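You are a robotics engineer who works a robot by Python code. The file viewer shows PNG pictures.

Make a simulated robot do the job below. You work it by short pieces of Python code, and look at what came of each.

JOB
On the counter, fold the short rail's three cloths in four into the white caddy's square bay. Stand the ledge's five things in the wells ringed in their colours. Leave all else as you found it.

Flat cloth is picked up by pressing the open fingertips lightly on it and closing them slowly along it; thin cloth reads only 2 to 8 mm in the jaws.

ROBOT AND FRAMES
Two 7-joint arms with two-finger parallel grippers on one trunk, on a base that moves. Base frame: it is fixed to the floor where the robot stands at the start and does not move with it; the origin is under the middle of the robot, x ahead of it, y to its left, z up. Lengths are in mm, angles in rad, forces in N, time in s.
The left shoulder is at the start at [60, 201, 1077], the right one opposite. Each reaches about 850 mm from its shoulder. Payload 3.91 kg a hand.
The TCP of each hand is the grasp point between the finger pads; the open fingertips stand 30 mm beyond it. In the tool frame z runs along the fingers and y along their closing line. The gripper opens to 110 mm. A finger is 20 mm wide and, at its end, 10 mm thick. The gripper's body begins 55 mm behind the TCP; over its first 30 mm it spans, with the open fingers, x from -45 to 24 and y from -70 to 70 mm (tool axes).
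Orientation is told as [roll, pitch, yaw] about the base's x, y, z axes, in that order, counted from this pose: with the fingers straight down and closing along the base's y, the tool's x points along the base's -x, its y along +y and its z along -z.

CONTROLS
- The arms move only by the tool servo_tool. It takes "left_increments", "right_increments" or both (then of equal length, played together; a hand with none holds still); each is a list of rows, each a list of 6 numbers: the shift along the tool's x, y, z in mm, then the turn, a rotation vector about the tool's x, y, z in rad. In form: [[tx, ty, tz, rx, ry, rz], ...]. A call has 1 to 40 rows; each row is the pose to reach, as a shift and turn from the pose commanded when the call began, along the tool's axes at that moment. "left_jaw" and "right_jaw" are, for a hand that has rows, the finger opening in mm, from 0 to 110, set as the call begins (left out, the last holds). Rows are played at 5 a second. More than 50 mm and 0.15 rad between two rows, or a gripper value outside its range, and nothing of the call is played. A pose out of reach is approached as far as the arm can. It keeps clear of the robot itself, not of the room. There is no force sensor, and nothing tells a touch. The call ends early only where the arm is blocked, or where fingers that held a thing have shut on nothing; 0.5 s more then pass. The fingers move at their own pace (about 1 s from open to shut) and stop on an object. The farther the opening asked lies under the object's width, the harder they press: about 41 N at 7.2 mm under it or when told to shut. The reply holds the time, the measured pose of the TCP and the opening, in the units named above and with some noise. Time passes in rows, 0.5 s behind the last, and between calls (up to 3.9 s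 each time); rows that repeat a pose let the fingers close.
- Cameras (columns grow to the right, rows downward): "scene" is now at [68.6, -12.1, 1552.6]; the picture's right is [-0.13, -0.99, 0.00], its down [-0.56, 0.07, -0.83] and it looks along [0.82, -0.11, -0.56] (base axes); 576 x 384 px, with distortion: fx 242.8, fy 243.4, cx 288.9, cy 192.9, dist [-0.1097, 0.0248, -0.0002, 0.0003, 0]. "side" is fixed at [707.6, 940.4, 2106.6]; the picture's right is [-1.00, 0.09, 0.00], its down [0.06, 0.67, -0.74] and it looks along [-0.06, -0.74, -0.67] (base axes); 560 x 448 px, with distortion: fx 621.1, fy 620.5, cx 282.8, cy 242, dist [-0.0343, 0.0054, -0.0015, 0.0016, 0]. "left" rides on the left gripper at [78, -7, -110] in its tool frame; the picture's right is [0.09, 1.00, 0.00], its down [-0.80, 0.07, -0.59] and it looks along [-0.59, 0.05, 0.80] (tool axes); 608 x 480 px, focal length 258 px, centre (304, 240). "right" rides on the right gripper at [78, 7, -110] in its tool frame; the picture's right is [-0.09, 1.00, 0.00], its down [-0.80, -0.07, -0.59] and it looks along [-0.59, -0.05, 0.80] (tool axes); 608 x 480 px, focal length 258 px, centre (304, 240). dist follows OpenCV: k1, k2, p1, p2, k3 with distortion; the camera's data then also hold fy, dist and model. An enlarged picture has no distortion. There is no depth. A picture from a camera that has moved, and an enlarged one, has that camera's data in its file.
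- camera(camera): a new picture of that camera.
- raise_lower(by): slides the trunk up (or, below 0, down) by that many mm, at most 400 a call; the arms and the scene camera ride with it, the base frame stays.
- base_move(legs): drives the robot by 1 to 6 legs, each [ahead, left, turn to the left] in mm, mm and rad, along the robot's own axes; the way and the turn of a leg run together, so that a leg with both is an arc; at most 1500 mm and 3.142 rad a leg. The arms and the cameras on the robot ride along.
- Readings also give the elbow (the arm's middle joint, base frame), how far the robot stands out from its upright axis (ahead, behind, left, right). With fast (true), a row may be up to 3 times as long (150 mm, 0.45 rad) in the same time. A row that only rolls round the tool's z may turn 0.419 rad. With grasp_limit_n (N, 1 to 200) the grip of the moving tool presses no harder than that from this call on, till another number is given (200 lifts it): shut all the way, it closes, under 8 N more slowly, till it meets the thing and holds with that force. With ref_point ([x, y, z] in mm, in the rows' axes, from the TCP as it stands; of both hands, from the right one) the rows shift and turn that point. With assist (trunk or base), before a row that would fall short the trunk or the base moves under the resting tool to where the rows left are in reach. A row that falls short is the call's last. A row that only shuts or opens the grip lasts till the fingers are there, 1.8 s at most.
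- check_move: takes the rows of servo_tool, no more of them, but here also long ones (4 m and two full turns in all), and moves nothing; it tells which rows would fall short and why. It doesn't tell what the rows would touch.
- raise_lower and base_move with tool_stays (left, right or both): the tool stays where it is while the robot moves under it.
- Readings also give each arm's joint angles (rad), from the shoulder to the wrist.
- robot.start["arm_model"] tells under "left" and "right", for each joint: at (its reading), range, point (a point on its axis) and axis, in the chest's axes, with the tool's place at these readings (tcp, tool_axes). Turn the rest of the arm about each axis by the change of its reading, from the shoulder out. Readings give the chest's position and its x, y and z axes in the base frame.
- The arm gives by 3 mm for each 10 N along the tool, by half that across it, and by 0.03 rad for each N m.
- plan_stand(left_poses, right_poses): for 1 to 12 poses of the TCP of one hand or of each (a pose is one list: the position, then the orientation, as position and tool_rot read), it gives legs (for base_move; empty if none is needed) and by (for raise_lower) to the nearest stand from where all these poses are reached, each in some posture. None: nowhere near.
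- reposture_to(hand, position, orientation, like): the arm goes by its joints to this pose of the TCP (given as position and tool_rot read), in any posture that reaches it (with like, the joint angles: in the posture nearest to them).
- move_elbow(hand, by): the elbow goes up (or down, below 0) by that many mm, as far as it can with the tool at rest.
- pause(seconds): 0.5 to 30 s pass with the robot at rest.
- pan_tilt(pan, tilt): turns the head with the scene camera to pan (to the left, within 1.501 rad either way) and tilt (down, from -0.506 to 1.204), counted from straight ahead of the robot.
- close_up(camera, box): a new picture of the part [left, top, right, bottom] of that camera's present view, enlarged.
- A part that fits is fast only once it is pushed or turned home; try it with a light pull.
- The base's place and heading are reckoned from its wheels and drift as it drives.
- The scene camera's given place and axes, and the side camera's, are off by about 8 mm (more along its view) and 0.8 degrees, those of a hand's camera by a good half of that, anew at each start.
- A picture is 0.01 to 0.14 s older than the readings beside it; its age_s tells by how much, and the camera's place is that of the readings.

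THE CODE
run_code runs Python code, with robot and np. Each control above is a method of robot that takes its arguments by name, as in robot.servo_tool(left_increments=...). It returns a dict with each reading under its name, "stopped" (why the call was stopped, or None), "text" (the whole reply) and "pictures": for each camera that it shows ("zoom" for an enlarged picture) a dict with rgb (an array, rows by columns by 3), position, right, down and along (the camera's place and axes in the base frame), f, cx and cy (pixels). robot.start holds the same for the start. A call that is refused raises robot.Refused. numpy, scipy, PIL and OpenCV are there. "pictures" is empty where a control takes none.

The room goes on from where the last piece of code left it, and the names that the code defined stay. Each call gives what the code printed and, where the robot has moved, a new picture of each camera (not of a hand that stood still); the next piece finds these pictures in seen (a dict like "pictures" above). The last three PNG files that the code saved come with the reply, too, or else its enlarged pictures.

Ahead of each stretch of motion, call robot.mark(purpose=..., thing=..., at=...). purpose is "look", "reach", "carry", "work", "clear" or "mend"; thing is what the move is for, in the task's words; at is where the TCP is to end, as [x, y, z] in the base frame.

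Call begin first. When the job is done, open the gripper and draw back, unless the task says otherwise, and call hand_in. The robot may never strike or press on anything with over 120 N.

Request:
begin()

```text
The code runs in /workdir/runs/start0.
time: 0.0
left_position: [474.0, 199.1, 999.4]
left_tool_rot: [0.0, 0.0, 0.0]
left_width: 110.1
left_joint angles: [-0.14, 0.49, -0.037, 1.689, -0.387, 1.033, 0.319]
left_elbow: [218.0, 283.0, 1365.0]
right_position: [350.5, -141.1, 1149.4]
right_tool_rot: [0.0, -0.002, -0.004]
right_width: 110.1
right_joint angles: [1.454, -0.476, 1.55, 1.799, 0.131, 1.384, 0.063]
right_elbow: [42.0, -160.0, 1412.0]
trunk travel left (down, up): [-521.0, 69.0]
robot x, y, heading: [1.6, 0.4, -0.003]
stands out: [520.0, 290.0, 350.0, 290.0]
chest position: [1.6, 0.4, 1076.8]
chest axes: [[1.0, 0.0, -0.0015], [0.0, 1.0, -0.0003], [0.0015, 0.0003, 1.0]]
head pan, tilt: [-0.129, 0.597]
at 0 s; pictures: scene, right, left, side
```

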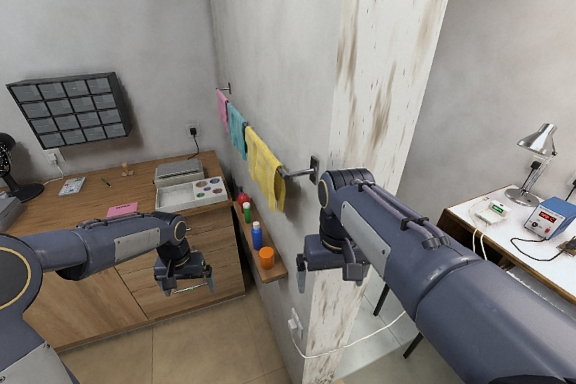

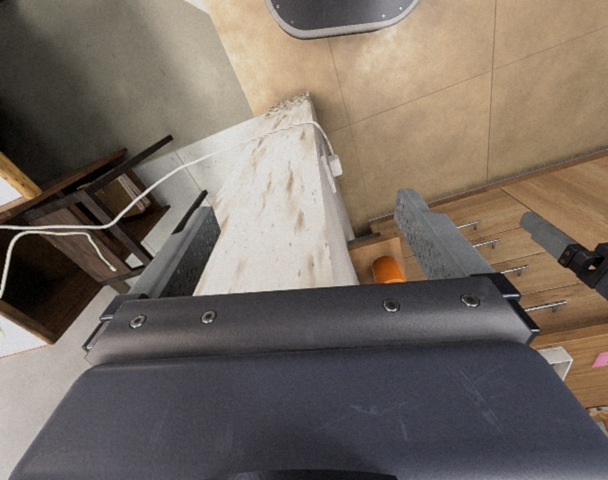

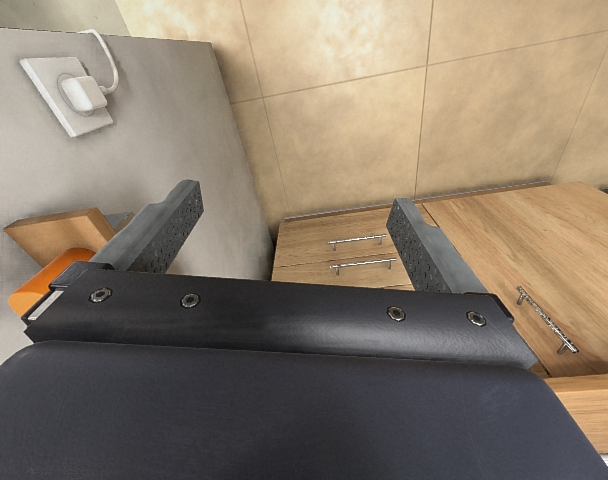

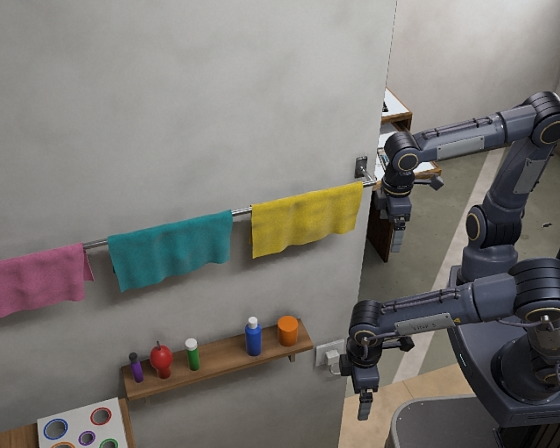

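```python
import pprint
s=robot.start
print(s.keys())
for k,v in s.items():
    if k not in('pictures','text'): pprint.pprint({k:v})
for k,p in s['pictures'].items():
    print(k,{a:b for a,b in p.items() if a!='rgb'})
from PIL import Image
def save(p,name):
    Image.fromarray(np.asarray(p['rgb']).astype(np.uint8)).save(name)
z1=robot.close_up(camera='scene',box=[140,140,260,230])
z2=robot.close_up(camera='scene',box=[200,70,340,300])
z3=robot.close_up(camera='side',box=[0,290,330,448])
print({a:b for a,b in z1['pictures']['zoom'].items() if a!='rgb'}, z1['pictures']['zoom']['rgb'].shape)
print(z1['text'])
```

```text
dict_keys(['stopped', 'text', 'time', 'left_position', 'left_tool_rot', 'left_width', 'left_joint angles', 'left_elbow', 'right_position', 'right_tool_rot', 'right_width', 'right_joint angles', 'right_elbow', 'trunk travel left (down, up)', 'robot x, y, heading', 'stands out', 'chest position', 'chest axes', 'head pan, tilt', 'pictures', 'arm_model'])
{'stopped': None}
{'time': 0.0}
{'left_position': [474.0, 199.1, 999.4]}
{'left_tool_rot': [0.0, 0.0, 0.0]}
{'left_width': 110.1}
{'left_joint angles': [-0.14, 0.49, -0.037, 1.689, -0.387, 1.033, 0.319]}
{'left_elbow': [218.0, 283.0, 1365.0]}
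{'right_position': [350.5, -141.1, 1149.4]}
{'right_tool_rot': [0.0, -0.002, -0.004]}
{'right_width': 110.1}
{'right_joint angles': [1.454, -0.476, 1.55, 1.799, 0.131, 1.384, 0.063]}
{'right_elbow': [42.0, -160.0, 1412.0]}
{'trunk travel left (down, up)': [-521.0, 69.0]}
{'robot x, y, heading': [1.6, 0.4, -0.003]}
{'stands out': [520.0, 290.0, 350.0, 290.0]}
{'chest position': [1.6, 0.4, 1076.8]}
{'chest axes': [[1.0, 0.0, -0.0015],
                [0.0, 1.0, -0.0003],
                [0.0015, 0.0003, 1.0]]}
{'head pan, tilt': [-0.129, 0.597]}
{'arm_model': {'left': {'at': [-0.1391,
                               0.49026,
                               -0.03595,
                               1.69018,
                               -0.38799,
                               1.03393,
                               0.31922],
                        'axis': [[-0.0014, 0.3426, 0.9395],
                                 [0.1391, 0.9304, -0.3391],
                                 [-0.4651, -0.2409, -0.8519],
                                 [0.1076, 0.9397, -0.3245],
                                 [-0.817, 0.2696, 0.5097],
                                 [0.3139, 0.9495, 0.001],
                                 [-0.0023, -0.0003, 1.0]],
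                        'point': [[58.6, 145.9, -150.8],
                                  [58.4, 201.0, 0.4],
                                  [105.6, 225.5, 86.8],
                                  [215.6, 282.5, 288.3],
                                  [297.2, 255.6, 237.4],
                                  [470.5, 198.4, 129.3],
                                  [470.7, 198.4, 59.3]],
                        'range': [[-2.25147, 2.25147],
                                  [-1.46608, 2.05949],
                                  [-2.56563, 2.56563],
                                  [0.03491, 2.6529],
                                  [-2.86234, 2.86234],
                                  [-2.00713, 2.00713],
                                  [-3.00197, 3.00197]],
                        'slides': [False,
                                   False,
                                   False,
                                   False,
                                   False,
                                   False,
                                   False],
                        'tcp': [471.0, 198.4, -75.7],
                        'tool_axes': [[-1.0, 0.0, -0.0023],
                                      [0.0, 1.0, 0.0003],
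                                      [0.0023, 0.0003, -1.0]]},
               'right': {'at': [1.45438,
                                -0.47578,
                                1.54985,
                                1.79856,
                                0.1302,
                                1.3844,
                                0.06266],
                         'axis': [[0.0014, 0.3432, -0.9393],
                                  [0.9932, 0.109, 0.0413],
                                  [-0.0546, 0.1222, 0.991],
                                  [-0.0822, 0.9886, -0.1264],
                                  [0.9818, 0.0585, -0.181],
                                  [-0.0593, 0.9982, 0.0013],
                                  [0.0043, 0.0015, -1.0]],
                         'point': [[58.6, -146.5, -150.9],
                                   [58.4, -201.8, 0.2],
                                   [52.9, -189.4, 100.7],
                                   [39.9, -160.5, 335.2],
                                   [138.0, -154.6, 317.1],
                                   [346.2, -142.2, 278.7],
                                   [346.5, -142.1, 208.7]],
                         'range': [[-2.25147, 2.25147],
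                                   [-1.46608, 2.05949],
                                   [-2.56563, 2.56563],
                                   [0.03491, 2.6529],
                                   [-2.86234, 2.86234],
                                   [-2.00713, 2.00713],
                                   [-3.00197, 3.00197]],
                         'slides': [False,
                                    False,
                                    False,
                                    False,
                                    False,
                                    False,
                                    False],
                         'tcp': [347.1, -141.9, 73.7],
                         'tool_axes': [[-1.0, 0.0034, -0.0043],
                                       [0.0034, 1.0, 0.0015],
                                       [0.0043, 0.0015, -1.0]]}}}
scene {'position': array([  68.6,  -12.1, 1552.6]), 'right': array([-1.290e-01, -9.917e-01,  5.000e-04]), 'down': array([-0.5582,  0.0722, -0.8266]), 'along': array([ 0.8196, -0.1069, -0.5628]), 'f': 242.8, 'cx': 288.9, 'cy': 192.9, 'fy': 243.4, 'dist': array([-0.1097,  0.0248, -0.0002,  0.0003,  0.    ]), 'model': 'radial', 'age_s': 0.037}
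right {'position': array([ 272.8, -134. , 1258.8]), 'right': array([0.0911, 0.9958, 0.0013]), 'down': array([ 0.8002, -0.0739,  0.5953]), 'along': array([ 0.5929, -0.0531, -0.8036]), 'f': 258.5, 'cx': 304.0, 'cy': 240.0, 'age_s': 0.031}
left {'position': array([ 396.2,  192.4, 1109.8]), 'right': array([-8.830e-02,  9.961e-01, -1.000e-04]), 'down': array([0.8016, 0.0711, 0.5937]), 'along': array([ 0.5913,  0.0523, -0.8047]), 'f': 258.5, 'cx': 304.0, 'cy': 240.0, 'age_s': 0.052}
side {'position': array([ 707.6,  940.4, 2106.6]), 'right': array([-0.9964,  0.0851,  0.    ]), 'down': array([ 0.0572,  0.6699, -0.7402]), 'along': array([-0.063 , -0.7376, -0.6723]), 'f': 621.1, 'cx': 282.8, 'cy': 242.0, 'fy': 620.5, 'dist': array([-0.0343,  0.0054, -0.0015,  0.0016,  0.    ]), 'model': 'radial', 'age_s': 0.052}
{'position': array([  68.6,  -12.1, 1552.6]), 'right': array([-1.290e-01, -9.917e-01,  5.000e-04]), 'down': array([-0.5582,  0.0722, -0.8266]), 'along': array([ 0.8196, -0.1069, -0.5628]), 'f': 992.3, 'cx': 666.1, 'cy': 225.8, 'age_s': 0.037} (384, 576, 3)
4.09 times; it has an f, cx and cy of its own
at 0 s; pictures: 002_zoom.png, 003_zoom.png, 004_zoom.png
```

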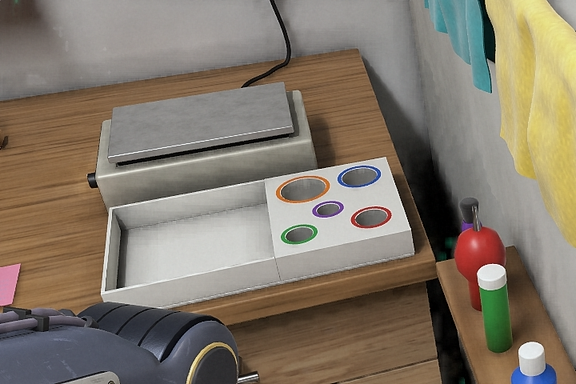

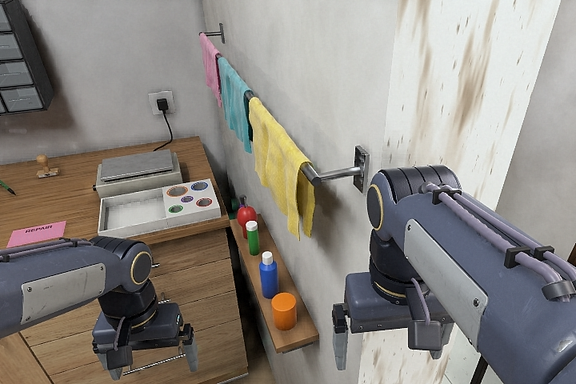

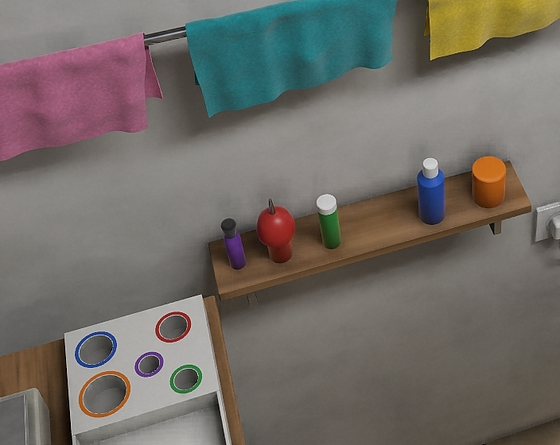

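```python
import cv2, json
from scipy.spatial.transform import Rotation as Rot
np.set_printoptions(precision=1,suppress=True,linewidth=150)
def ray(p,u,v):
    f=p['f']; fy=p.get('fy',f)
    if 'dist' in p and p['dist'] is not None:
        K=np.array([[f,0,p['cx']],[0,fy,p['cy']],[0,0,1.]])
        x,y=cv2.undistortPointsIter(np.array([[[u,v]]],float),K,np.array(p['dist'],float),None,None,(3,100,1e-9))[0,0]
    else:
        x=(u-p['cx'])/f; y=(v-p['cy'])/fy
    d=x*np.array(p['right'])+y*np.array(p['down'])+np.array(p['along'])
    return np.array(p['position'],float), d/np.linalg.norm(d)
def proj(p,P):
    P=np.atleast_2d(np.array(P,float))-np.array(p['position'])
    c=np.stack([P@np.array(p['right']),P@np.array(p['down']),P@np.array(p['along'])],1)
    x=c[:,0]/c[:,2]; y=c[:,1]/c[:,2]
    if 'dist' in p and p['dist'] is not None:
        k1,k2,p1,p2,k3=p['dist']; r2=x*x+y*y; s=1+k1*r2+k2*r2**2+k3*r2**3
        x,y=x*s+2*p1*x*y+p2*(r2+2*x*x), y*s+p1*(r2+2*y*y)+2*p2*x*y
    return np.stack([x*p['f']+p['cx'],y*p.get('fy',p['f'])+p['cy']],1).squeeze()
def tri(*obs):
    A=np.zeros((3,3));b=np.zeros(3);rs=[]
    for p,u,v in obs:
        o,d=ray(p,u,v);M=np.eye(3)-np.outer(d,d);A+=M;b+=M@o;rs.append((o,M))
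    X=np.linalg.solve(A,b)
    return X,[round(float(np.linalg.norm(M@(X-o))),1) for o,M in rs]
def onz(p,u,v,z):
    o,d=ray(p,u,v);return o+d*(z-o[2])/d[2]
def onplane(p,u,v,P0,n):
    o,d=ray(p,u,v);n=np.array(n,float);return o+d*((np.array(P0)-o)@n)/(d@n)
def zoom(cam,box,name=None):
    r=robot.close_up(camera=cam,box=box);p=r['pictures']['zoom']
    if name: save(p,name)
    return p
def up(p,name,k=2,box=None):
    im=Image.fromarray(np.asarray(p['rgb']).astype(np.uint8))
    if box: im=im.crop(box)
    im.resize((int(im.width*k),int(im.height*k)),Image.LANCZOS).save(name)
Z1=z1['pictures']['zoom'];Z2=z2['pictures']['zoom'];Z3=z3['pictures']['zoom']
S0=s['pictures']['scene'];D0=s['pictures']['side']
for n,a,b in [('orange',(303,188),(104,393)),('blue',(360,176),(96,349)),('purple',(328,209),(149,364)),('red',(371,217),(173,326)),('green',(299,234),(185,378)),('cornerFR',(387,157),(65,332)),('cornerNR',(412,230),(202,295)),('greencap',(492,272),(327,201)),('bluecap',(531,350),(430,162))]:
    print(n,tri((Z1,*a),(Z3,*b)))
Z4=zoom('scene',[0,130,180,250],'a.png')
Z5=zoom('side',[0,150,400,330],'b.png')
Z6=zoom('scene',[205,75,325,215],'c.png')
```

```text
orange (array([1100. ,  275.7,  942.2]), [7.9, 7.9])
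blue (array([1121.4,  213.8,  940.7]), [7.7, 7.7])
purple (array([1052.3,  240.6,  941. ]), [7.9, 7.9])
red (array([1029.5,  190.1,  941.4]), [8.4, 8.4])
green (array([1005.3,  263.9,  941.4]), [8.4, 8.4])
cornerFR (array([1164.7,  186.5,  940.2]), [8.3, 8.3])
cornerNR (array([999.6, 144. , 938.9]), [7.2, 7.2])
greencap (array([834.3,  48.8, 995.5]), [7.5, 7.5])
bluecap (array([ 692.9,   12.6, 1018.7]), [8.2, 8.2])
at 0 s; pictures: a.png, b.png, c.png
```

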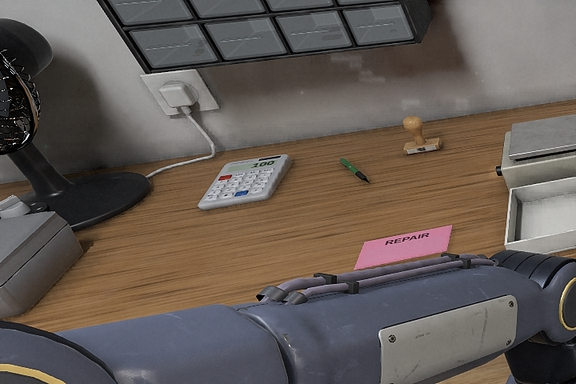

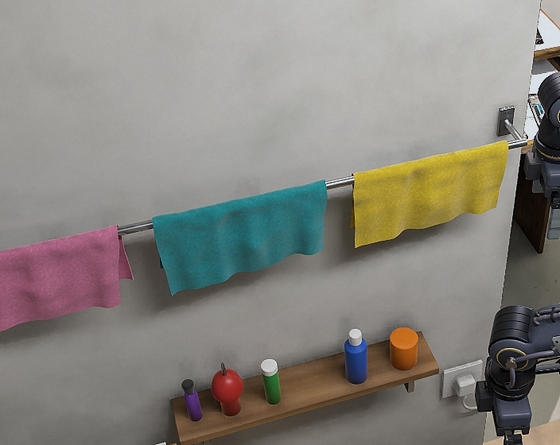

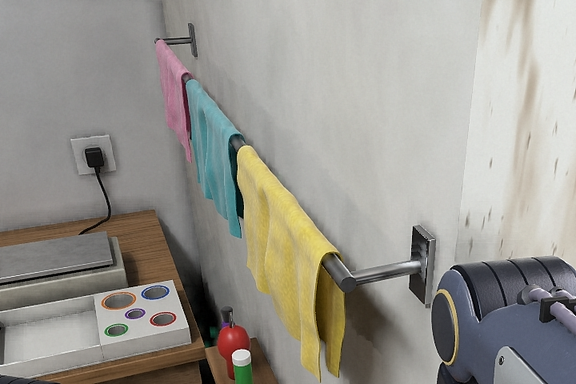

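```python
Z7=zoom('side',[235,150,395,278],'a.png')
Z8=zoom('side',[110,305,230,401],'b.png')
Z9=zoom('side',[220,295,340,391],'c.png')
```

```text
at 0 s; pictures: a.png, b.png, c.png
```

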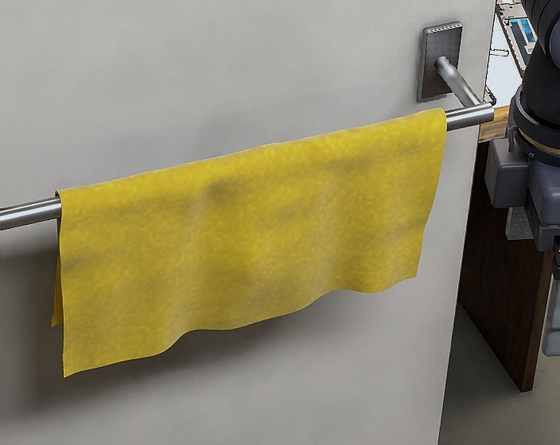

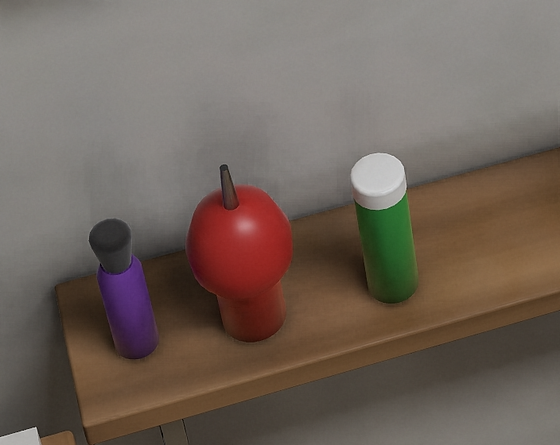

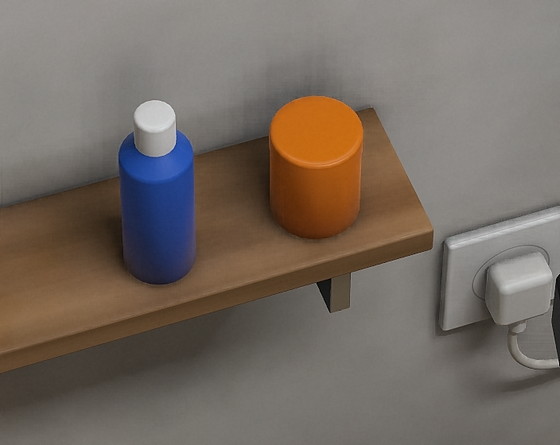

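```python
Z10=zoom('scene',[205,185,325,290],'a.png')
Z11=zoom('scene',[235,125,335,215],'b.png')
Z12=zoom('scene',[148,160,238,220],'c.png')
```

```text
at 0 s; pictures: a.png, b.png, c.png
```

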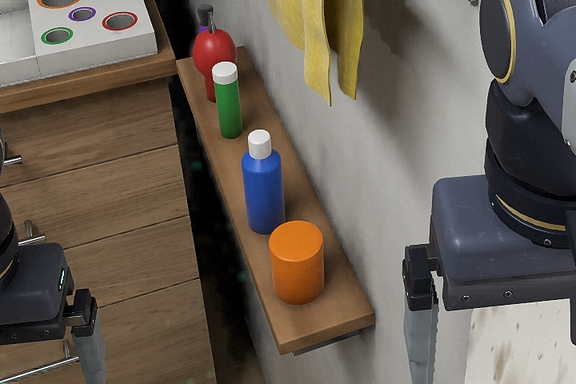

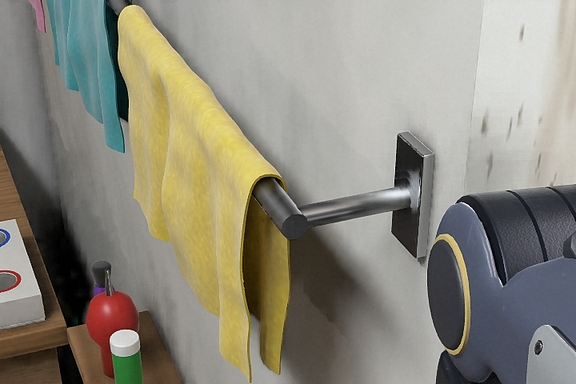

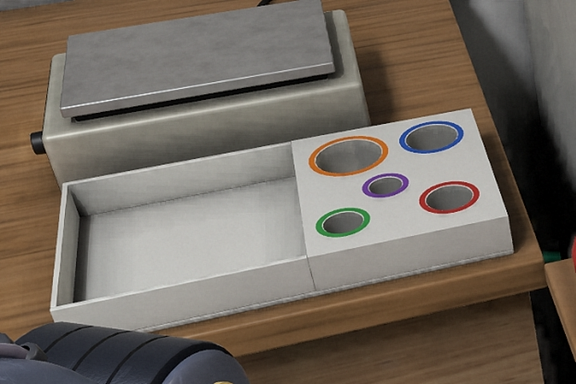

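```python
pts={'rail_end':((Z11,295,227),(Z7,492,113)),
'yel_front_near':((Z11,249,382),(Z7,415,277)),
'yel_front_far':((Z11,133,198),(Z7,64,377)),
'yel_top_near':((Z11,268,176),(Z7,441,109)),
'yel_top_far':((Z11,133,6),(Z7,58,190)),
'teal_front_near':((Z11,124,152),(Z5,323,254)),
'ledge_nearfront':((Z10,277,344),(Z9,433,229)),
'ledge_nearback':((Z10,374,314),(Z9,373,107)),
'ledge_farfront':((Z10,176,60),(Z8,85,429)),
'orange_top':((Z10,296,240),(Z9,316,130)),
'blue_top':((Z10,259,137),(Z9,154,115)),
'green_top':((Z10,225,67),(Z8,378,172)),
'purple_top':((Z10,205,8),(Z8,110,234)),
'red_tip':((Z10,210,12),(Z8,224,167)),
'red_ball':((Z10,213,50),(Z8,240,242)),
'mount':((Z11,410,197),(Z7,442,62)),
}
T={}
for k,v in pts.items():
    T[k]=tri(*v);print(k,T[k])
for k,(u,v) in dict(FL=(63,183),NL=(52,311),FM=(292,142),NM=(308,258),FR=(471,108),NR=(508,221)).items():
    print(k,onz(Z12,u,v,941))
print('bottom NR', [onz(Z12,513,253,z) for z in (890,900,910)])
```

```text
rail_end (array([ 429.4,  -57.7, 1340.7]), [4.5, 4.5])
yel_front_near (array([ 468.4,  -39.6, 1230.4]), [5.8, 5.8])
yel_front_far (array([ 687.8,   20.3, 1219. ]), [6.6, 6.6])
yel_top_near (array([ 461.3,  -50.7, 1349.2]), [5.9, 5.9])
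yel_top_far (array([ 687.1,    8.3, 1350.7]), [6.5, 6.5])
teal_front_near (array([ 737.5,   29.2, 1225. ]), [1.9, 1.9])
ledge_nearfront (array([548.4,   7.7, 905.3]), [8.5, 8.5])
ledge_nearback (array([571. , -80.6, 902.2]), [8.7, 8.7])
ledge_farfront (array([985.5, 121.8, 903.4]), [7.2, 7.2])
orange_top (array([609.5, -14.7, 965.3]), [7.6, 7.6])
blue_top (array([ 693.3,   12.9, 1017.1]), [7.6, 7.6])
green_top (array([835.5,  49. , 996.2]), [6.9, 6.9])
purple_top (array([963.3,  74.5, 993.2]), [7.7, 7.7])
red_tip (array([ 905.4,   63.5, 1024.2]), [7.8, 7.8])
red_ball (array([905. ,  66.3, 970.9]), [6.8, 6.8])
mount (array([ 449.7, -110.5, 1340.3]), [5.1, 5.1])
FL [1075.8  487.9  941. ]
NL [911.3 443.2 941. ]
FM [1115.1  326.9  941. ]
NM [951.7 284.  941. ]
FR [1151.6  191.1  941. ]
NR [980.4 147.3 941. ]
bottom NR [array([1011.8,  153.3,  890. ]), array([997.6, 150.8, 900. ]), array([983.4, 148.3, 910. ])]
at 0 s; pictures: none, as the robot has not moved
```

```python
import time
TH=np.radians(14.7)
def Rz(t): return Rot.from_rotvec([0,0,t]).as_matrix()
def toR(P): return np.array(P,float)@Rz(TH)
def toB(P): return np.array(P,float)@Rz(TH).T
for k,v in T.items(): print(k,toR(v[0]))
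nb=toB([0,1,0])
print('back flap near corner',[toR(onplane(Z11,278,375,toB([0,b,0]),nb)) for b in (-170,-175,-180)])
print('front flap near corner',[toR(onplane(Z11,249,382,toB([0,b,0]),nb)) for b in (-150,-155,-160)])
print('back flap far corner side',[toR(onplane(Z7,52,326,toB([0,b,0]),nb)) for b in (-170,-175,-180)])
print('front flap far corner side',[toR(onplane(Z7,64,377,toB([0,b,0]),nb)) for b in (-150,-155,-160)])
for n,(u,v) in dict(card1=(364,242),card2=(452,224),card3=(447,251),card4=(354,269),calcN=(197,208),calcN2=(270,198),pen=(369,183),stamp=(422,154),fan=(150,185),box=(83,250),back1=(500,105),back0=(200,160)).items():
    print(n,toR(onz(Z4,u,v,903)))
for n,(u,v) in dict(cNR=(543,256),cedge=(200,335),scaleL=(52,185)).items(): print(n,toR(onz(Z12,u,v,903)))
for k,(u,v) in dict(FL=(63,183),NL=(52,311),FM=(292,142),NM=(308,258),FR=(471,108),NR=(508,221)).items():
    print(k,toR(onz(Z12,u,v,941)))
R0=s['pictures']['right']
for z in (200,300,400): print(z,[onz(R0,u,v,z) for u,v in [(266,0),(280,25),(300,38),(340,37),(385,28),(410,14),(420,0)]])
Zb=zoom('side',[370,300,560,448],'a.png')
Zc=zoom('scene',[205,80,265,170],'b.png')
Zd=zoom('side',[0,195,240,330],'c.png')
```

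```text
rail_end [ 400.7 -164.8 1340.7]
yel_front_near [ 443.1 -157.1 1230.4]
yel_front_far [ 670.4 -154.9 1219. ]
yel_top_near [ 433.3 -166.1 1349.2]
yel_top_far [ 666.7 -166.3 1350.7]
teal_front_near [ 720.8 -158.9 1225. ]
ledge_nearfront [ 532.4 -131.7  905.3]
ledge_nearback [ 531.9 -222.9  902.2]
ledge_farfront [ 984.1 -132.3  903.4]
orange_top [ 585.9 -168.9  965.3]
blue_top [ 673.8 -163.5 1017.1]
green_top [ 820.6 -164.6  996.2]
purple_top [ 950.7 -172.4  993.2]
red_tip [ 891.9 -168.3 1024.2]
red_ball [ 892.2 -165.5  970.9]
mount [ 407.  -221.  1340.3]
back flap near corner [array([ 446. , -170. , 1222.7]), array([ 459.6, -175. , 1211. ]), array([ 473.2, -180. , 1199.3])]
front flap near corner [array([ 432.8, -150. , 1234.3]), array([ 448. , -155. , 1221.2]), array([ 463.3, -160. , 1208. ])]
back flap far corner side [array([ 674.9, -170. , 1256.2]), array([ 673.5, -175. , 1251.5]), array([ 672.1, -180. , 1246.7])]
front flap far corner side [array([ 674.6, -150. , 1232.9]), array([ 673.2, -155. , 1227.9]), array([ 671.8, -160. , 1223. ])]
card1 [1146.5  425.8  903. ]
card2 [1148.4  298.6  903. ]
card3 [1069.   297.2  903. ]
card4 [1072.9  424.8  903. ]
calcN [1370.4  719.7  903. ]
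calcN2 [1360.4  611.5  903. ]
pen [1351.8  457.6  903. ]
stamp [1437.4  383.   903. ]
fan [1496.2  832.   903. ]
box [1291.7  839.3  903. ]
back1 [1624.8  252.9  903. ]
back0 [1574.8  784.4  903. ]
cNR [ 986.5 -127.2  903. ]
cedge [982.9 114.  903. ]
scaleL [1233.   221.2  903. ]
FL [1164.4  199.   941. ]
NL [993.9 197.5 941. ]
FM [1161.6   33.2  941. ]
NM [992.6  33.2 941. ]
FR [1162.4 -107.4  941. ]
NR [ 985.7 -106.3  941. ]
200 [array([ 145.2, -236.2,  200. ]), array([ 206.7, -202.5,  200. ]), array([ 244.6, -143. ,  200. ]), array([253.8, -14.4, 200. ]), array([244.3, 128. , 200. ]), array([217.3, 201.9, 200. ]), array([187.6, 227.1, 200. ])]
300 [array([ 157.3, -226.5,  300. ]), array([ 212.9, -196.1,  300. ]), array([ 247.2, -142.1,  300. ]), array([255.6, -25.7, 300. ]), array([247. , 103.2, 300. ]), array([222.6, 170.1, 300. ]), array([195.6, 193. , 300. ])]
400 [array([ 169.3, -216.9,  400. ]), array([ 219.2, -189.6,  400. ]), array([ 249.9, -141.3,  400. ]), array([257.4, -37. , 400. ]), array([249.7,  78.5, 400. ]), array([227.8, 138.4, 400. ]), array([203.7, 158.9, 400. ])]
at 0 s; pictures: a.png, b.png, c.png
```

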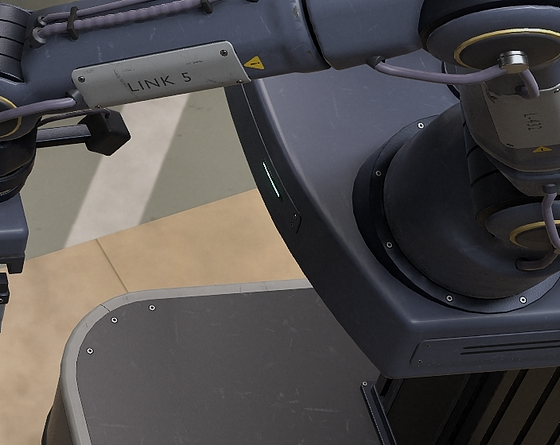

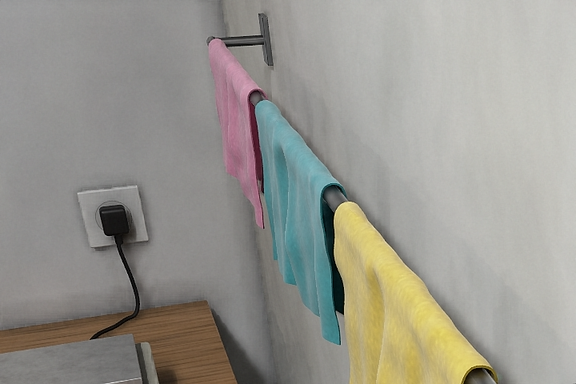

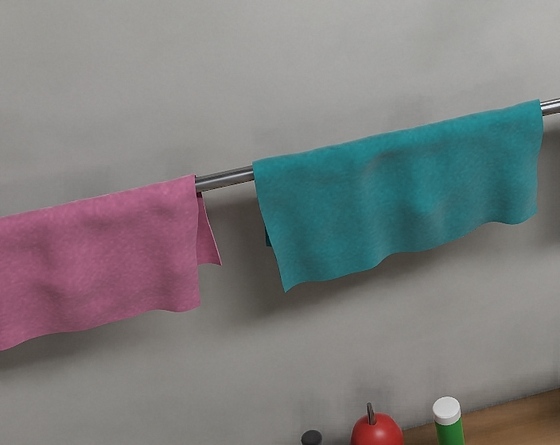

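```python
lib=r'''
from scipy.optimize import least_squares
AM=robot.start['arm_model']
R00=np.diag([-1.,1,-1])
def rpy2R(rpy): return Rot.from_euler('xyz',rpy).as_matrix()@R00
def R2rpy(R): return Rot.from_matrix(R@R00.T).as_euler('xyz')
def fk(hand,q):
    m=AM[hand];R=np.eye(3);t=np.zeros(3);P=[];A=[]
    for i in range(7):
        ax=np.array(m['axis'][i]);ax=ax/np.linalg.norm(ax);p=np.array(m['point'][i])
        P.append(R@p+t);A.append(R@ax)
        Ri=Rot.from_rotvec(ax*(q[i]-m['at'][i])).as_matrix()
        t=R@(p-Ri@p)+t;R=R@Ri
    return R@np.array(m['tcp'])+t,R@np.array(m['tool_axes']).T,np.array(P),np.array(A)
def ik(hand,p,R,q0,iters=80,cen=0.0):
    rg=np.array(AM[hand]['range']);q=np.array(q0,float)
    for it in range(iters):
        pp,RR,P,A=fk(hand,q)
        e=np.r_[(p-pp)/300,Rot.from_matrix(R@RR.T).as_rotvec()]
        if np.linalg.norm(e)<1e-3 and (cen==0 or it>25): break
        J=np.r_[np.cross(A,pp-P).T/300,A.T]
        Ji=J.T@np.linalg.inv(J@J.T+1e-3*np.eye(6))
        dq=Ji@e
        if cen and it<25:
            u=(q-rg.mean(1))/(rg[:,1]-rg[:,0])*2
            dq+=(np.eye(7)-Ji@J)@(-cen*u**3)
        n=np.abs(dq).max()
        if n>0.3:dq*=0.3/n
        q=np.clip(q+dq,rg[:,0]+.02,rg[:,1]-.02)
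    pp,RR,P,A=fk(hand,q)
    return q,np.linalg.norm(p-pp),np.linalg.norm(Rot.from_matrix(R@RR.T).as_rotvec()),P
def frame(z,y):
    z=np.array(z,float);z/=np.linalg.norm(z);y=np.array(y,float);y=y-z*(y@z);y/=np.linalg.norm(y)
    return np.stack([np.cross(y,z),y,z],1)
'''
exec(lib)
for h in('left','right'):
    p,R,P,A=fk(h,s[h+'_joint angles']);print(p+np.array(s['chest position']),s[h+'_position']);print(P)
def test(hand,stance,zc,pR,RR,q0=None):
    a,b,hd=stance;Rb=Rz(np.radians(hd))
    p=Rb.T@(np.array(pR,float)-[a,b,zc]);R=Rb.T@RR
    if q0 is None: q0=[-0.14,0.49,-0.037,1.689,-0.387,1.033,0.319] if hand=='left' else [0.14,0.49,0.037,1.689,0.387,1.033,-0.319]
    q,ep,er,P=ik(hand,p,R,q0,cen=0.3)
    return q,ep,er,(Rb@P.T).T+[a,b,zc]
np.set_printoptions(precision=2,suppress=True,linewidth=160)
for name,st,a0,a1 in[('yel',(550,380,-90),450,650),('teal',(570,350,-60),737,937),('pink',(600,230,-42),1020,1220)]:
  for phi in (35,50):
    f=np.radians(phi)
    for hand,a,sg in(('right',a0,-1),('right',a0,1),('left',a1,1),('left',a1,-1)):
        z=[0,-np.sin(f),-np.cos(f)]; x=np.array([sg,0,0.]); RR=frame(z,np.cross(z,x))
        q,ep,er,P=test(hand,st,1140,np.array([a,-165,1340])-18*np.array(z),RR)
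        print(name,phi,hand,sg,q,round(ep,1),round(er,2),'elbow',P[3].round())
```

```text
[ 473.2  198.7 1001.5] [474.0, 199.1, 999.4]
[[  58.6  145.9 -150.8]
 [  58.4  201.     0.4]
 [ 105.6  225.5   86.8]
 [ 215.5  282.4  288.4]
 [ 297.2  255.6  237.6]
 [ 470.7  198.5  129.7]
 [ 471.   198.4   59.7]]
[ 348.6 -141.2 1150.4] [350.5, -141.1, 1149.4]
[[  58.6 -146.5 -150.9]
 [  58.4 -201.8    0.2]
 [  52.9 -189.4  100.7]
 [  39.8 -160.4  335.2]
 [ 137.9 -154.5  317.1]
 [ 346.1 -142.   278.6]
 [ 346.4 -141.9  208.6]]
yel 35 right -1 [-0.51  0.34  0.07  1.21 -0.64  1.25 -1.01] 0.0 0.0 elbow [ 291.  224. 1459.]
yel 35 right 1 [-0.86  0.36 -0.43  1.21 -0.42  1.19  2.02] 0.0 0.0 elbow [ 325.  243. 1468.]
yel 35 left 1 [-0.47  0.34  0.12  1.22 -0.66  1.26 -1.  ] 0.0 0.0 elbow [ 812.  222. 1458.]
yel 35 left -1 [-0.86  0.36 -0.44  1.22 -0.42  1.19  2.02] 0.0 0.0 elbow [ 775.  244. 1468.]
yel 50 right -1 [-0.53  0.22  0.08  1.49 -0.88  0.95 -0.78] 0.0 0.0 elbow [ 269.  260. 1463.]
yel 50 right 1 [-0.81  0.22 -0.27  1.49 -0.78  0.9   2.3 ] 0.0 0.0 elbow [ 286.  271. 1469.]
yel 50 left 1 [-0.49  0.22  0.12  1.49 -0.89  0.96 -0.78] 0.0 0.0 elbow [ 832.  258. 1462.]
yel 50 left -1 [-0.85  0.22 -0.32  1.5  -0.76  0.89  2.29] 0.0 0.0 elbow [ 811.  273. 1469.]
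teal 35 right -1 [-0.79  0.44 -0.22  1.14 -0.73  1.46 -0.51] 0.0 0.0 elbow [ 467.  107. 1463.]
teal 35 right 1 [-1.06  0.5  -0.7   1.14 -0.49  1.38  2.5 ] 0.0 0.0 elbow [ 491.  147. 1468.]
teal 35 left 1 [-0.24  0.64  0.42  0.76 -0.53  1.33 -1.65] 0.0 0.0 elbow [ 913.  253. 1411.]
teal 35 left -1 [-0.5   0.63 -0.2   0.76 -0.08  1.28  1.32] 0.0 0.0 elbow [ 864.  252. 1430.]
teal 50 right -1 [-0.87  0.37 -0.22  1.38 -1.02  1.32 -0.29] 0.0 0.0 elbow [ 447.  121. 1468.]
teal 50 right 1 [-1.03  0.39 -0.44  1.38 -0.94  1.26  2.82] 0.0 0.0 elbow [ 455.  139. 1472.]
teal 50 left 1 [-0.04  0.48  0.56  1.14 -0.55  0.89 -1.58] 0.0 0.0 elbow [ 935.  312. 1424.]
teal 50 left -1 [-0.48  0.44 -0.16  1.14 -0.05  0.83  1.29] 0.0 0.0 elbow [ 873.  310. 1450.]
pink 35 right -1 [-0.8   1.03 -0.4   0.29 -0.59  1.88 -0.41] 0.1 0.0 elbow [ 748.    7. 1377.]
pink 35 right 1 [-0.86  1.07 -0.93  0.29 -0.11  1.85  2.65] 0.1 0.0 elbow [ 755.   28. 1371.]
pink 35 left 1 [-0.34  1.3   0.43  0.05 -0.5   1.99 -2.51] 242.8 0.72 elbow [ 959.   83. 1264.]
pink 35 left -1 [-0.2   1.31  0.02  0.05  0.03  1.99  0.89] 242.5 0.62 elbow [ 994.  102. 1245.]
pink 50 right -1 [-0.97  0.95 -0.56  0.64 -0.7   1.64 -0.28] 0.0 0.0 elbow [ 721.   46. 1403.]
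pink 50 right 1 [-1.11  1.11 -1.29  0.64 -0.06  1.56  2.65] 0.0 0.0 elbow [ 744.  103. 1374.]
pink 50 left 1 [-0.14  1.03  0.65  0.05 -0.41  1.52 -2.32] 27.5 0.07 elbow [1006.  165. 1317.]
pink 50 left -1 [-0.13  1.03  0.07  0.05  0.18  1.52  0.83] 27.5 0.07 elbow [1007.  165. 1316.]
at 0 s; pictures: none, as the robot has not moved
```

```python
robot.mark(purpose='look',thing='the counter and the floor before it',at=[474,199,999])
r=robot.pan_tilt(pan=0.75,tilt=0.72)
print(r['text'])
S1=robot.camera(camera='scene')['pictures']['scene'];up(S1,'a.png',2)
```

```text
time: 1.6
left_position: [474.0, 199.6, 999.6]
left_tool_rot: [0.0, 0.002, 0.0]
left_width: 110.1
left_joint angles: [-0.138, 0.49, -0.037, 1.689, -0.387, 1.035, 0.318]
left_elbow: [218.0, 283.0, 1365.0]
right_position: [350.8, -140.9, 1149.2]
right_tool_rot: [0.0, 0.0, -0.004]
right_width: 110.1
right_joint angles: [1.457, -0.476, 1.553, 1.798, 0.131, 1.384, 0.063]
right_elbow: [43.0, -160.0, 1412.0]
trunk travel left (down, up): [-521.0, 69.0]
robot x, y, heading: [1.6, 0.4, -0.003]
stands out: [520.0, 290.0, 350.0, 290.0]
chest position: [1.6, 0.4, 1076.8]
chest axes: [[1.0, 0.0, -0.0015], [0.0, 1.0, -0.0004], [0.0015, 0.0004, 1.0]]
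head pan, tilt: [0.75, 0.719]
at 2 s; pictures: scene, side, a.png
```

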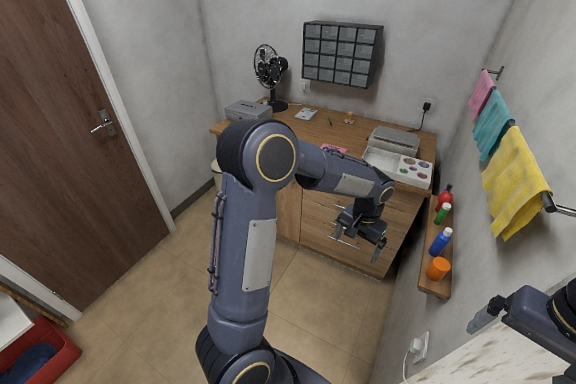

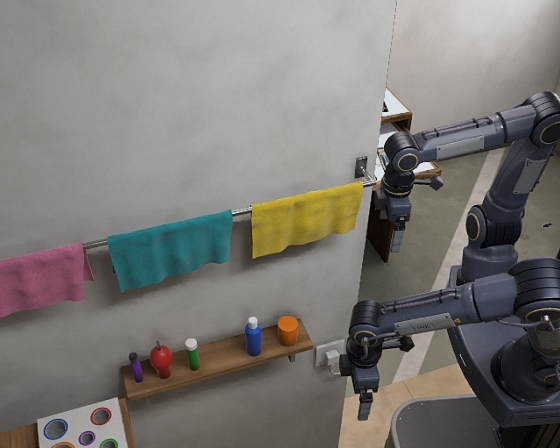

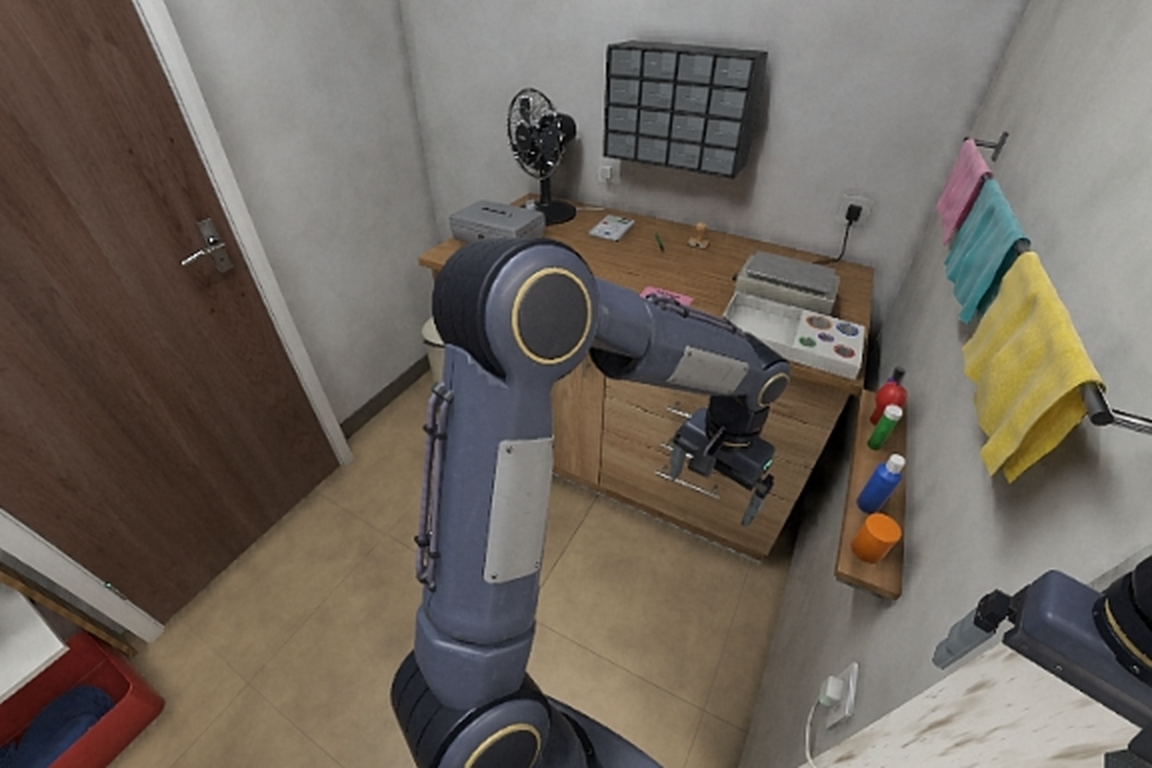

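```python
np.set_printoptions(precision=1,suppress=True,linewidth=160)
for n,(u,v) in dict(doorR=(345,465),doorL=(160,635),basket=(163,705),cab1=(600,492),cab2=(765,562),wallfloor=(755,700),bin=(435,375)).items():
    print(n,toR(onz(S1,u/2,v/2,0)))
for n,(u,v) in dict(cL=(419,257),cR=(863,388),box1=(452,238),box2=(545,235),farR=(873,268)).items():
    print(n,toR(onz(S1,u/2,v/2,903)))
Ze=zoom('scene',[455,55,575,255],'a.png')
Zf=zoom('scene',[460,60,530,170],'b.png')
Zg=zoom('scene',[290,170,440,290],'c.png')
print(Ze['rgb'].shape)
```

```text
doorR [ 701.1 1501.6    0. ]
doorL [-118.9 1498.3    0. ]
basket [-226.8 1285.4   -0. ]
cab1 [1092.4  514.9    0. ]
cab2 [1091.3 -127.9    0. ]
wallfloor [ 640.  -208.6    0. ]
bin [1332.6 1551.     0. ]
cL [ 975.4 1077.8  903. ]
cR [ 965.3 -122.7  903. ]
box1 [1122.2 1075.   903. ]
box2 [1272.9  825.8  903. ]
farR [1562.6 -117.1  903. ]
(384, 576, 3)
at 2 s; pictures: a.png, b.png, c.png
```

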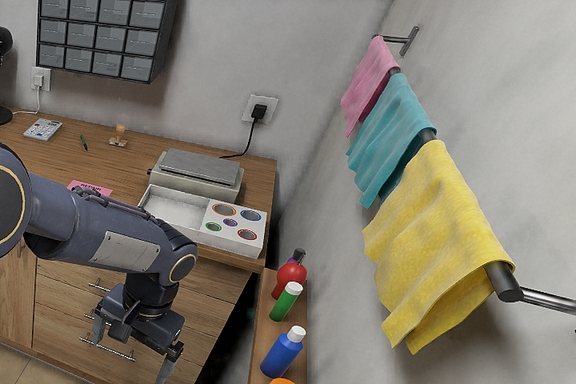

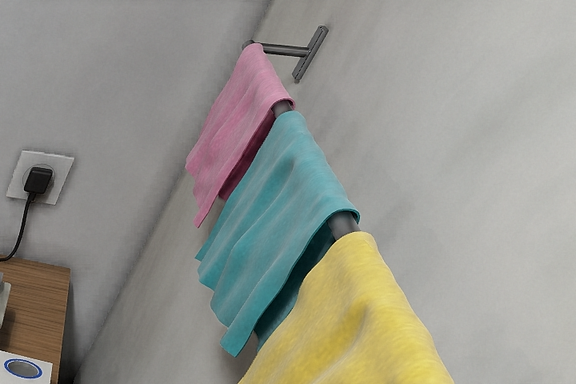

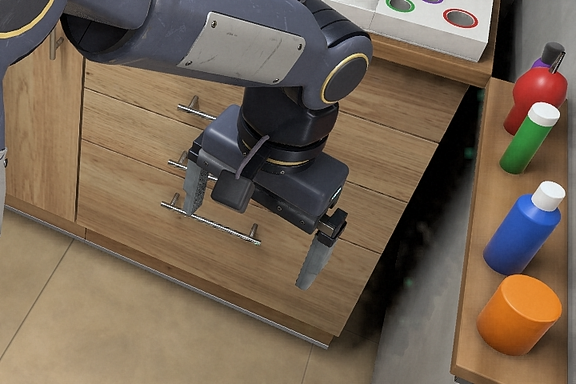

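```python
def tR(*o):
    X,e=tri(*o);return toR(X),e
print('teal front near',tR((Zc,340,345),(Zd,535,218)),tR((Zf,235,357),(Zd,535,218)))
print('teal front far',tR((Zf,196,259),(Zd,286,292)))
print('teal top near',tR((Zc,335,185),(Zd,541,99)))
print('teal top far',tR((Zc,263,101),(Zd,254,160)))
print('pink front near',tR((Zc,262,229),(Zd,199,309)))
print('pink top near',tR((Zc,256,90),(Zd,196,175)))
print('pink back near',tR((Zf,221,205),(Zd,221,265)))
for b in(-170,-180,-190):
    print(b,'pinkback',toR(onplane(Zd,221,265,toB([0,b,0]),nb)),'tealback far',toR(onplane(Zd,267,246,toB([0,b,0]),nb)),'tealback near',toR(onplane(Zc,343,313,toB([0,b,0]),nb)))
print('pink top far',toR(onz(Zc,216,39,1350)),toR(onplane(Zc,216,39,toB([0,-166,0]),nb)))
Zh=zoom('side',[60,230,140,294],'a.png')
Zi=zoom('side',[205,195,285,259],'b.png')
Zj=zoom('scene',[465,80,530,170],'c.png')
```

```text
teal front near (array([ 720.4, -160.3, 1226.1]), [4.0, 4.0]) (array([ 719.9, -160.4, 1222.2]), [6.7, 6.7])
teal front far (array([ 941. , -154.7, 1208.1]), [9.3, 9.3])
teal top near (array([ 705.7, -166.7, 1349.8]), [6.0, 6.0])
teal top far (array([ 940.3, -163.5, 1352.4]), [7.8, 7.8])
pink front near (array([1012.3, -155.7, 1216.9]), [5.9, 5.9])
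pink top near (array([ 985.5, -164.8, 1350.6]), [6.7, 6.7])
pink back near (array([ 986.2, -161. , 1248.6]), [10.6, 10.6])
-170 pinkback [ 987.2 -170.  1254.6] tealback far [ 947.9 -170.  1263.7] tealback near [ 758.3 -170.  1230.1]
-180 pinkback [ 987.9 -180.  1245.2] tealback far [ 948.2 -180.  1254.3] tealback near [ 807.6 -180.  1207.2]
-190 pinkback [ 988.6 -190.  1235.7] tealback far [ 948.5 -190.  1244.9] tealback near [ 856.9 -190.  1184.3]
pink top far [1201.5 -158.2 1350. ] [1270.7 -166.  1337.7]
at 2 s; pictures: a.png, b.png, c.png
```

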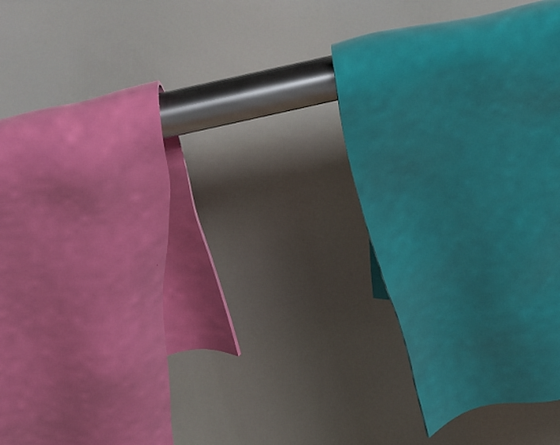

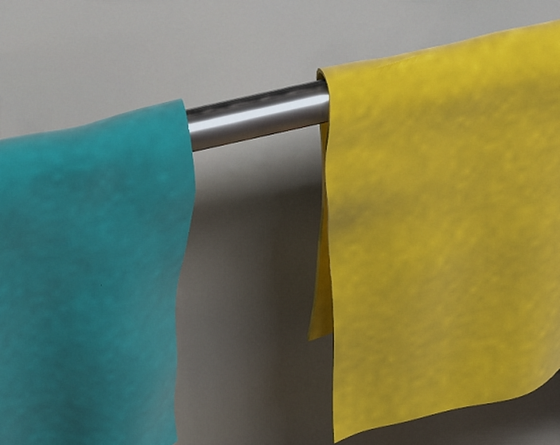

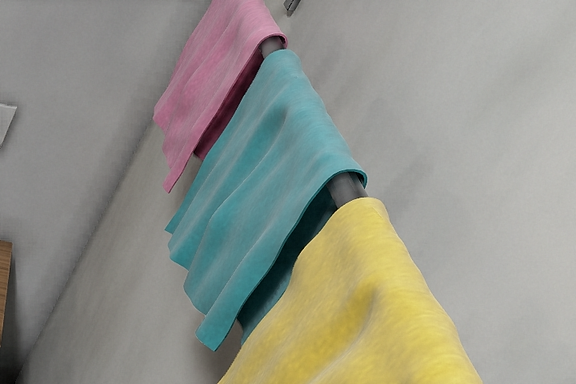

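```python
lib2=r'''
ST={}
def upd(r):
    for k,v in r.items():
        if k not in('pictures','text'): ST[k]=v
    return r
def pose(h): return np.array(ST[h+'_position'],float),rpy2R(ST[h+'_tool_rot'])
def base(): return np.array(ST['robot x, y, heading'],float)
def leg_to(xy,hd,frm=None):
    b=base() if frm is None else frm
    t=(hd-b[2]+np.pi)%(2*np.pi)-np.pi
    d=Rz(-b[2])[:2,:2]@(np.array(xy[:2])-b[:2])
    if abs(t)>1e-4:
        V=np.array([[np.sin(t),-(1-np.cos(t))],[1-np.cos(t),np.sin(t)]])/t
        d=np.linalg.solve(V,d)
    return [float(d[0]),float(d[1]),float(t)]
def show(r=None):
    if r is not None and r.get('stopped'): print('STOPPED',r['stopped'])
    for h in('left','right'):
        p,R=pose(h);print(h,'room',toR(p),'z',np.round(toR(R[:,2]),2).tolist(),'y',np.round(toR(R[:,1]),2).tolist(),'w',ST[h+'_width'],'q',ST[h+'_joint angles'],'elb',toR(ST[h+'_elbow']).round())
    b=base();print('base',toR([b[0],b[1],0])[:2],round(np.degrees(b[2]-TH),2),'chest',ST['chest position'][2],'t',ST['time'],'out',ST['stands out'])
'''
exec(lib2)
upd(r)
leg=leg_to(toB([550,450,0]),TH-np.pi/2);print(leg)
robot.mark(purpose='reach',thing='yellow cloth on the short rail',at=toB([450,-150,1355]).tolist())
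r=upd(robot.base_move(legs=[leg]));show(r)
if not r['stopped']:
    r=upd(robot.raise_lower(by=62))
    r=upd(robot.pan_tilt(pan=0,tilt=0.72));show(r)
```

```text
[-24.10689243473501, 762.4767130229305, -1.3112329267517302]
left room [727.4 -17.  999.1] z [0.0, 0.0, -1.0] y [1.0, -0.04, 0.0] w 110.1 q [-0.138, 0.492, -0.037, 1.688, -0.387, 1.035, 0.318] elb [ 821.  235. 1364.]
right room [ 392.5  119.9 1149.5] z [0.0, 0.0, -1.0] y [1.0, -0.04, 0.0] w 110.1 q [1.457, -0.476, 1.552, 1.798, 0.131, 1.386, 0.063] elb [ 386.  429. 1412.]
base [549.7 465.9] -92.22 chest 1076.8 t 6.0 out [520.0, 290.0, 350.0, 290.0]
left room [ 727.4  -17.  1061.1] z [0.0, 0.0, -1.0] y [1.0, -0.04, 0.0] w 110.1 q [-0.136, 0.49, -0.031, 1.688, -0.389, 1.037, 0.319] elb [ 822.  236. 1426.]
right room [ 392.6  119.8 1211.4] z [0.0, 0.0, -1.0] y [1.0, -0.04, 0.0] w 110.1 q [1.457, -0.475, 1.553, 1.796, 0.129, 1.386, 0.065] elb [ 385.  428. 1474.]
base [549.8 465.8] -92.22 chest 1138.6 t 8.8 out [520.0, 290.0, 350.0, 290.0]
at 9 s; pictures: scene, right, left, side
```

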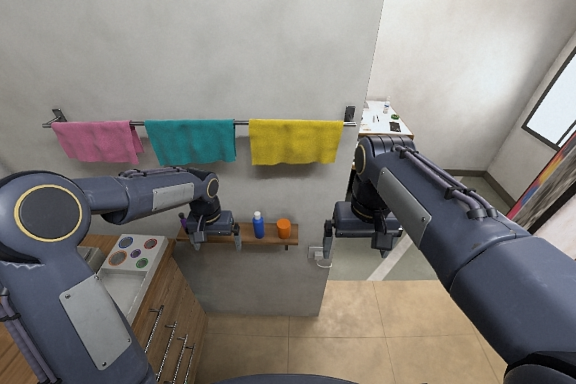

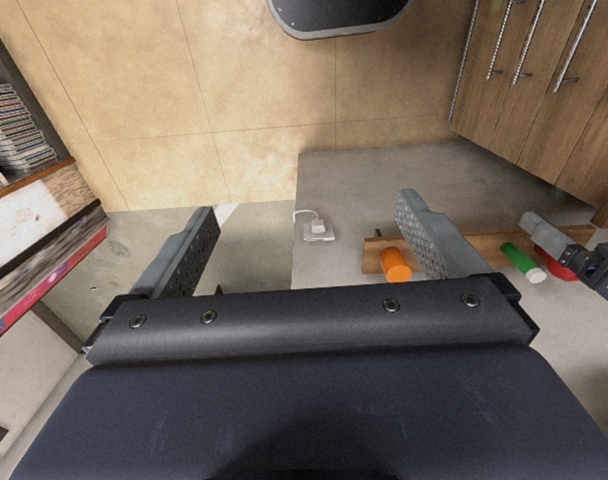

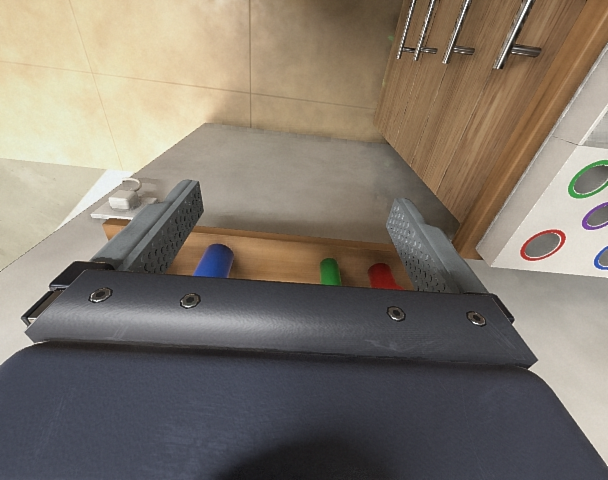

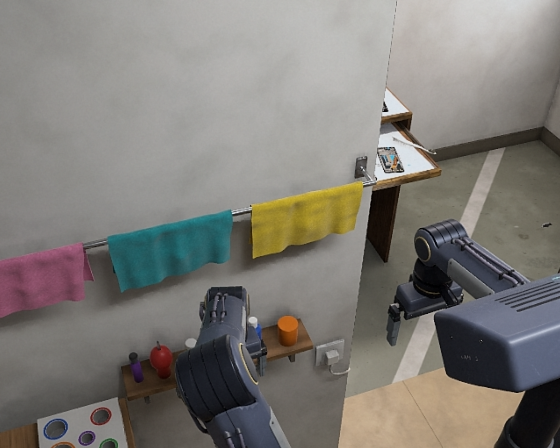

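```python
P1={k:v for k,v in seen.items()};ST1=dict(ST)
A1=zoom('scene',[240,95,366,179],'a.png')
A2=zoom('scene',[35,95,245,185],'b.png')
A3=zoom('scene',[175,190,385,280],'c.png')
```

```text
at 9 s; pictures: a.png, b.png, c.png
```

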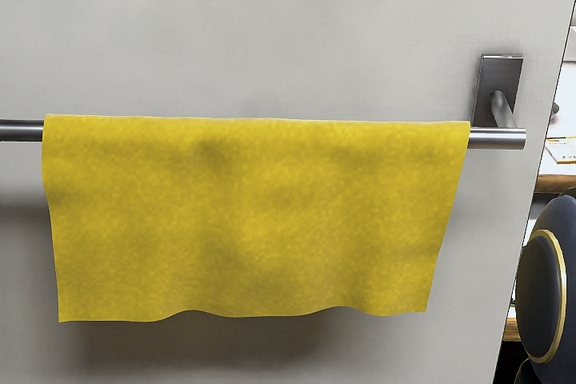

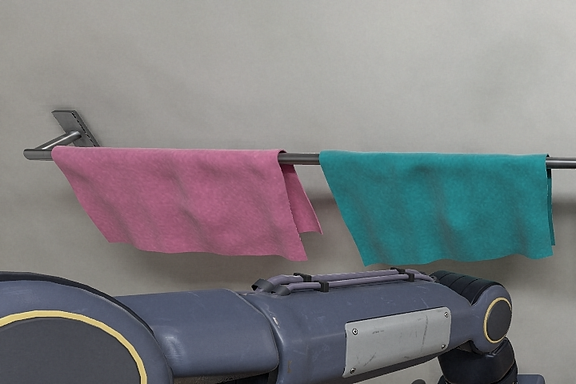

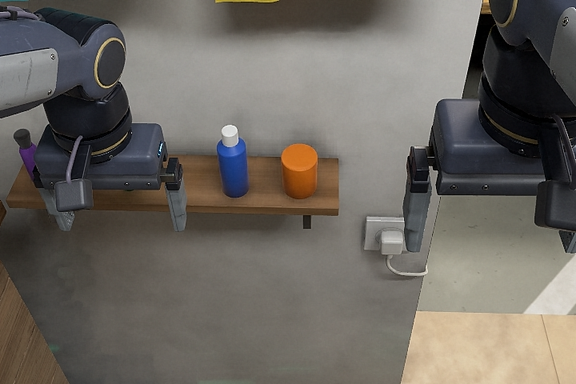

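```python
A4=zoom('scene',[85,225,181,289],'a.png')
A5=zoom('side',[370,280,460,352],'b.png')
A6=zoom('scene',[310,220,406,284],'c.png')
```

```text
at 9 s; pictures: a.png, b.png, c.png
```

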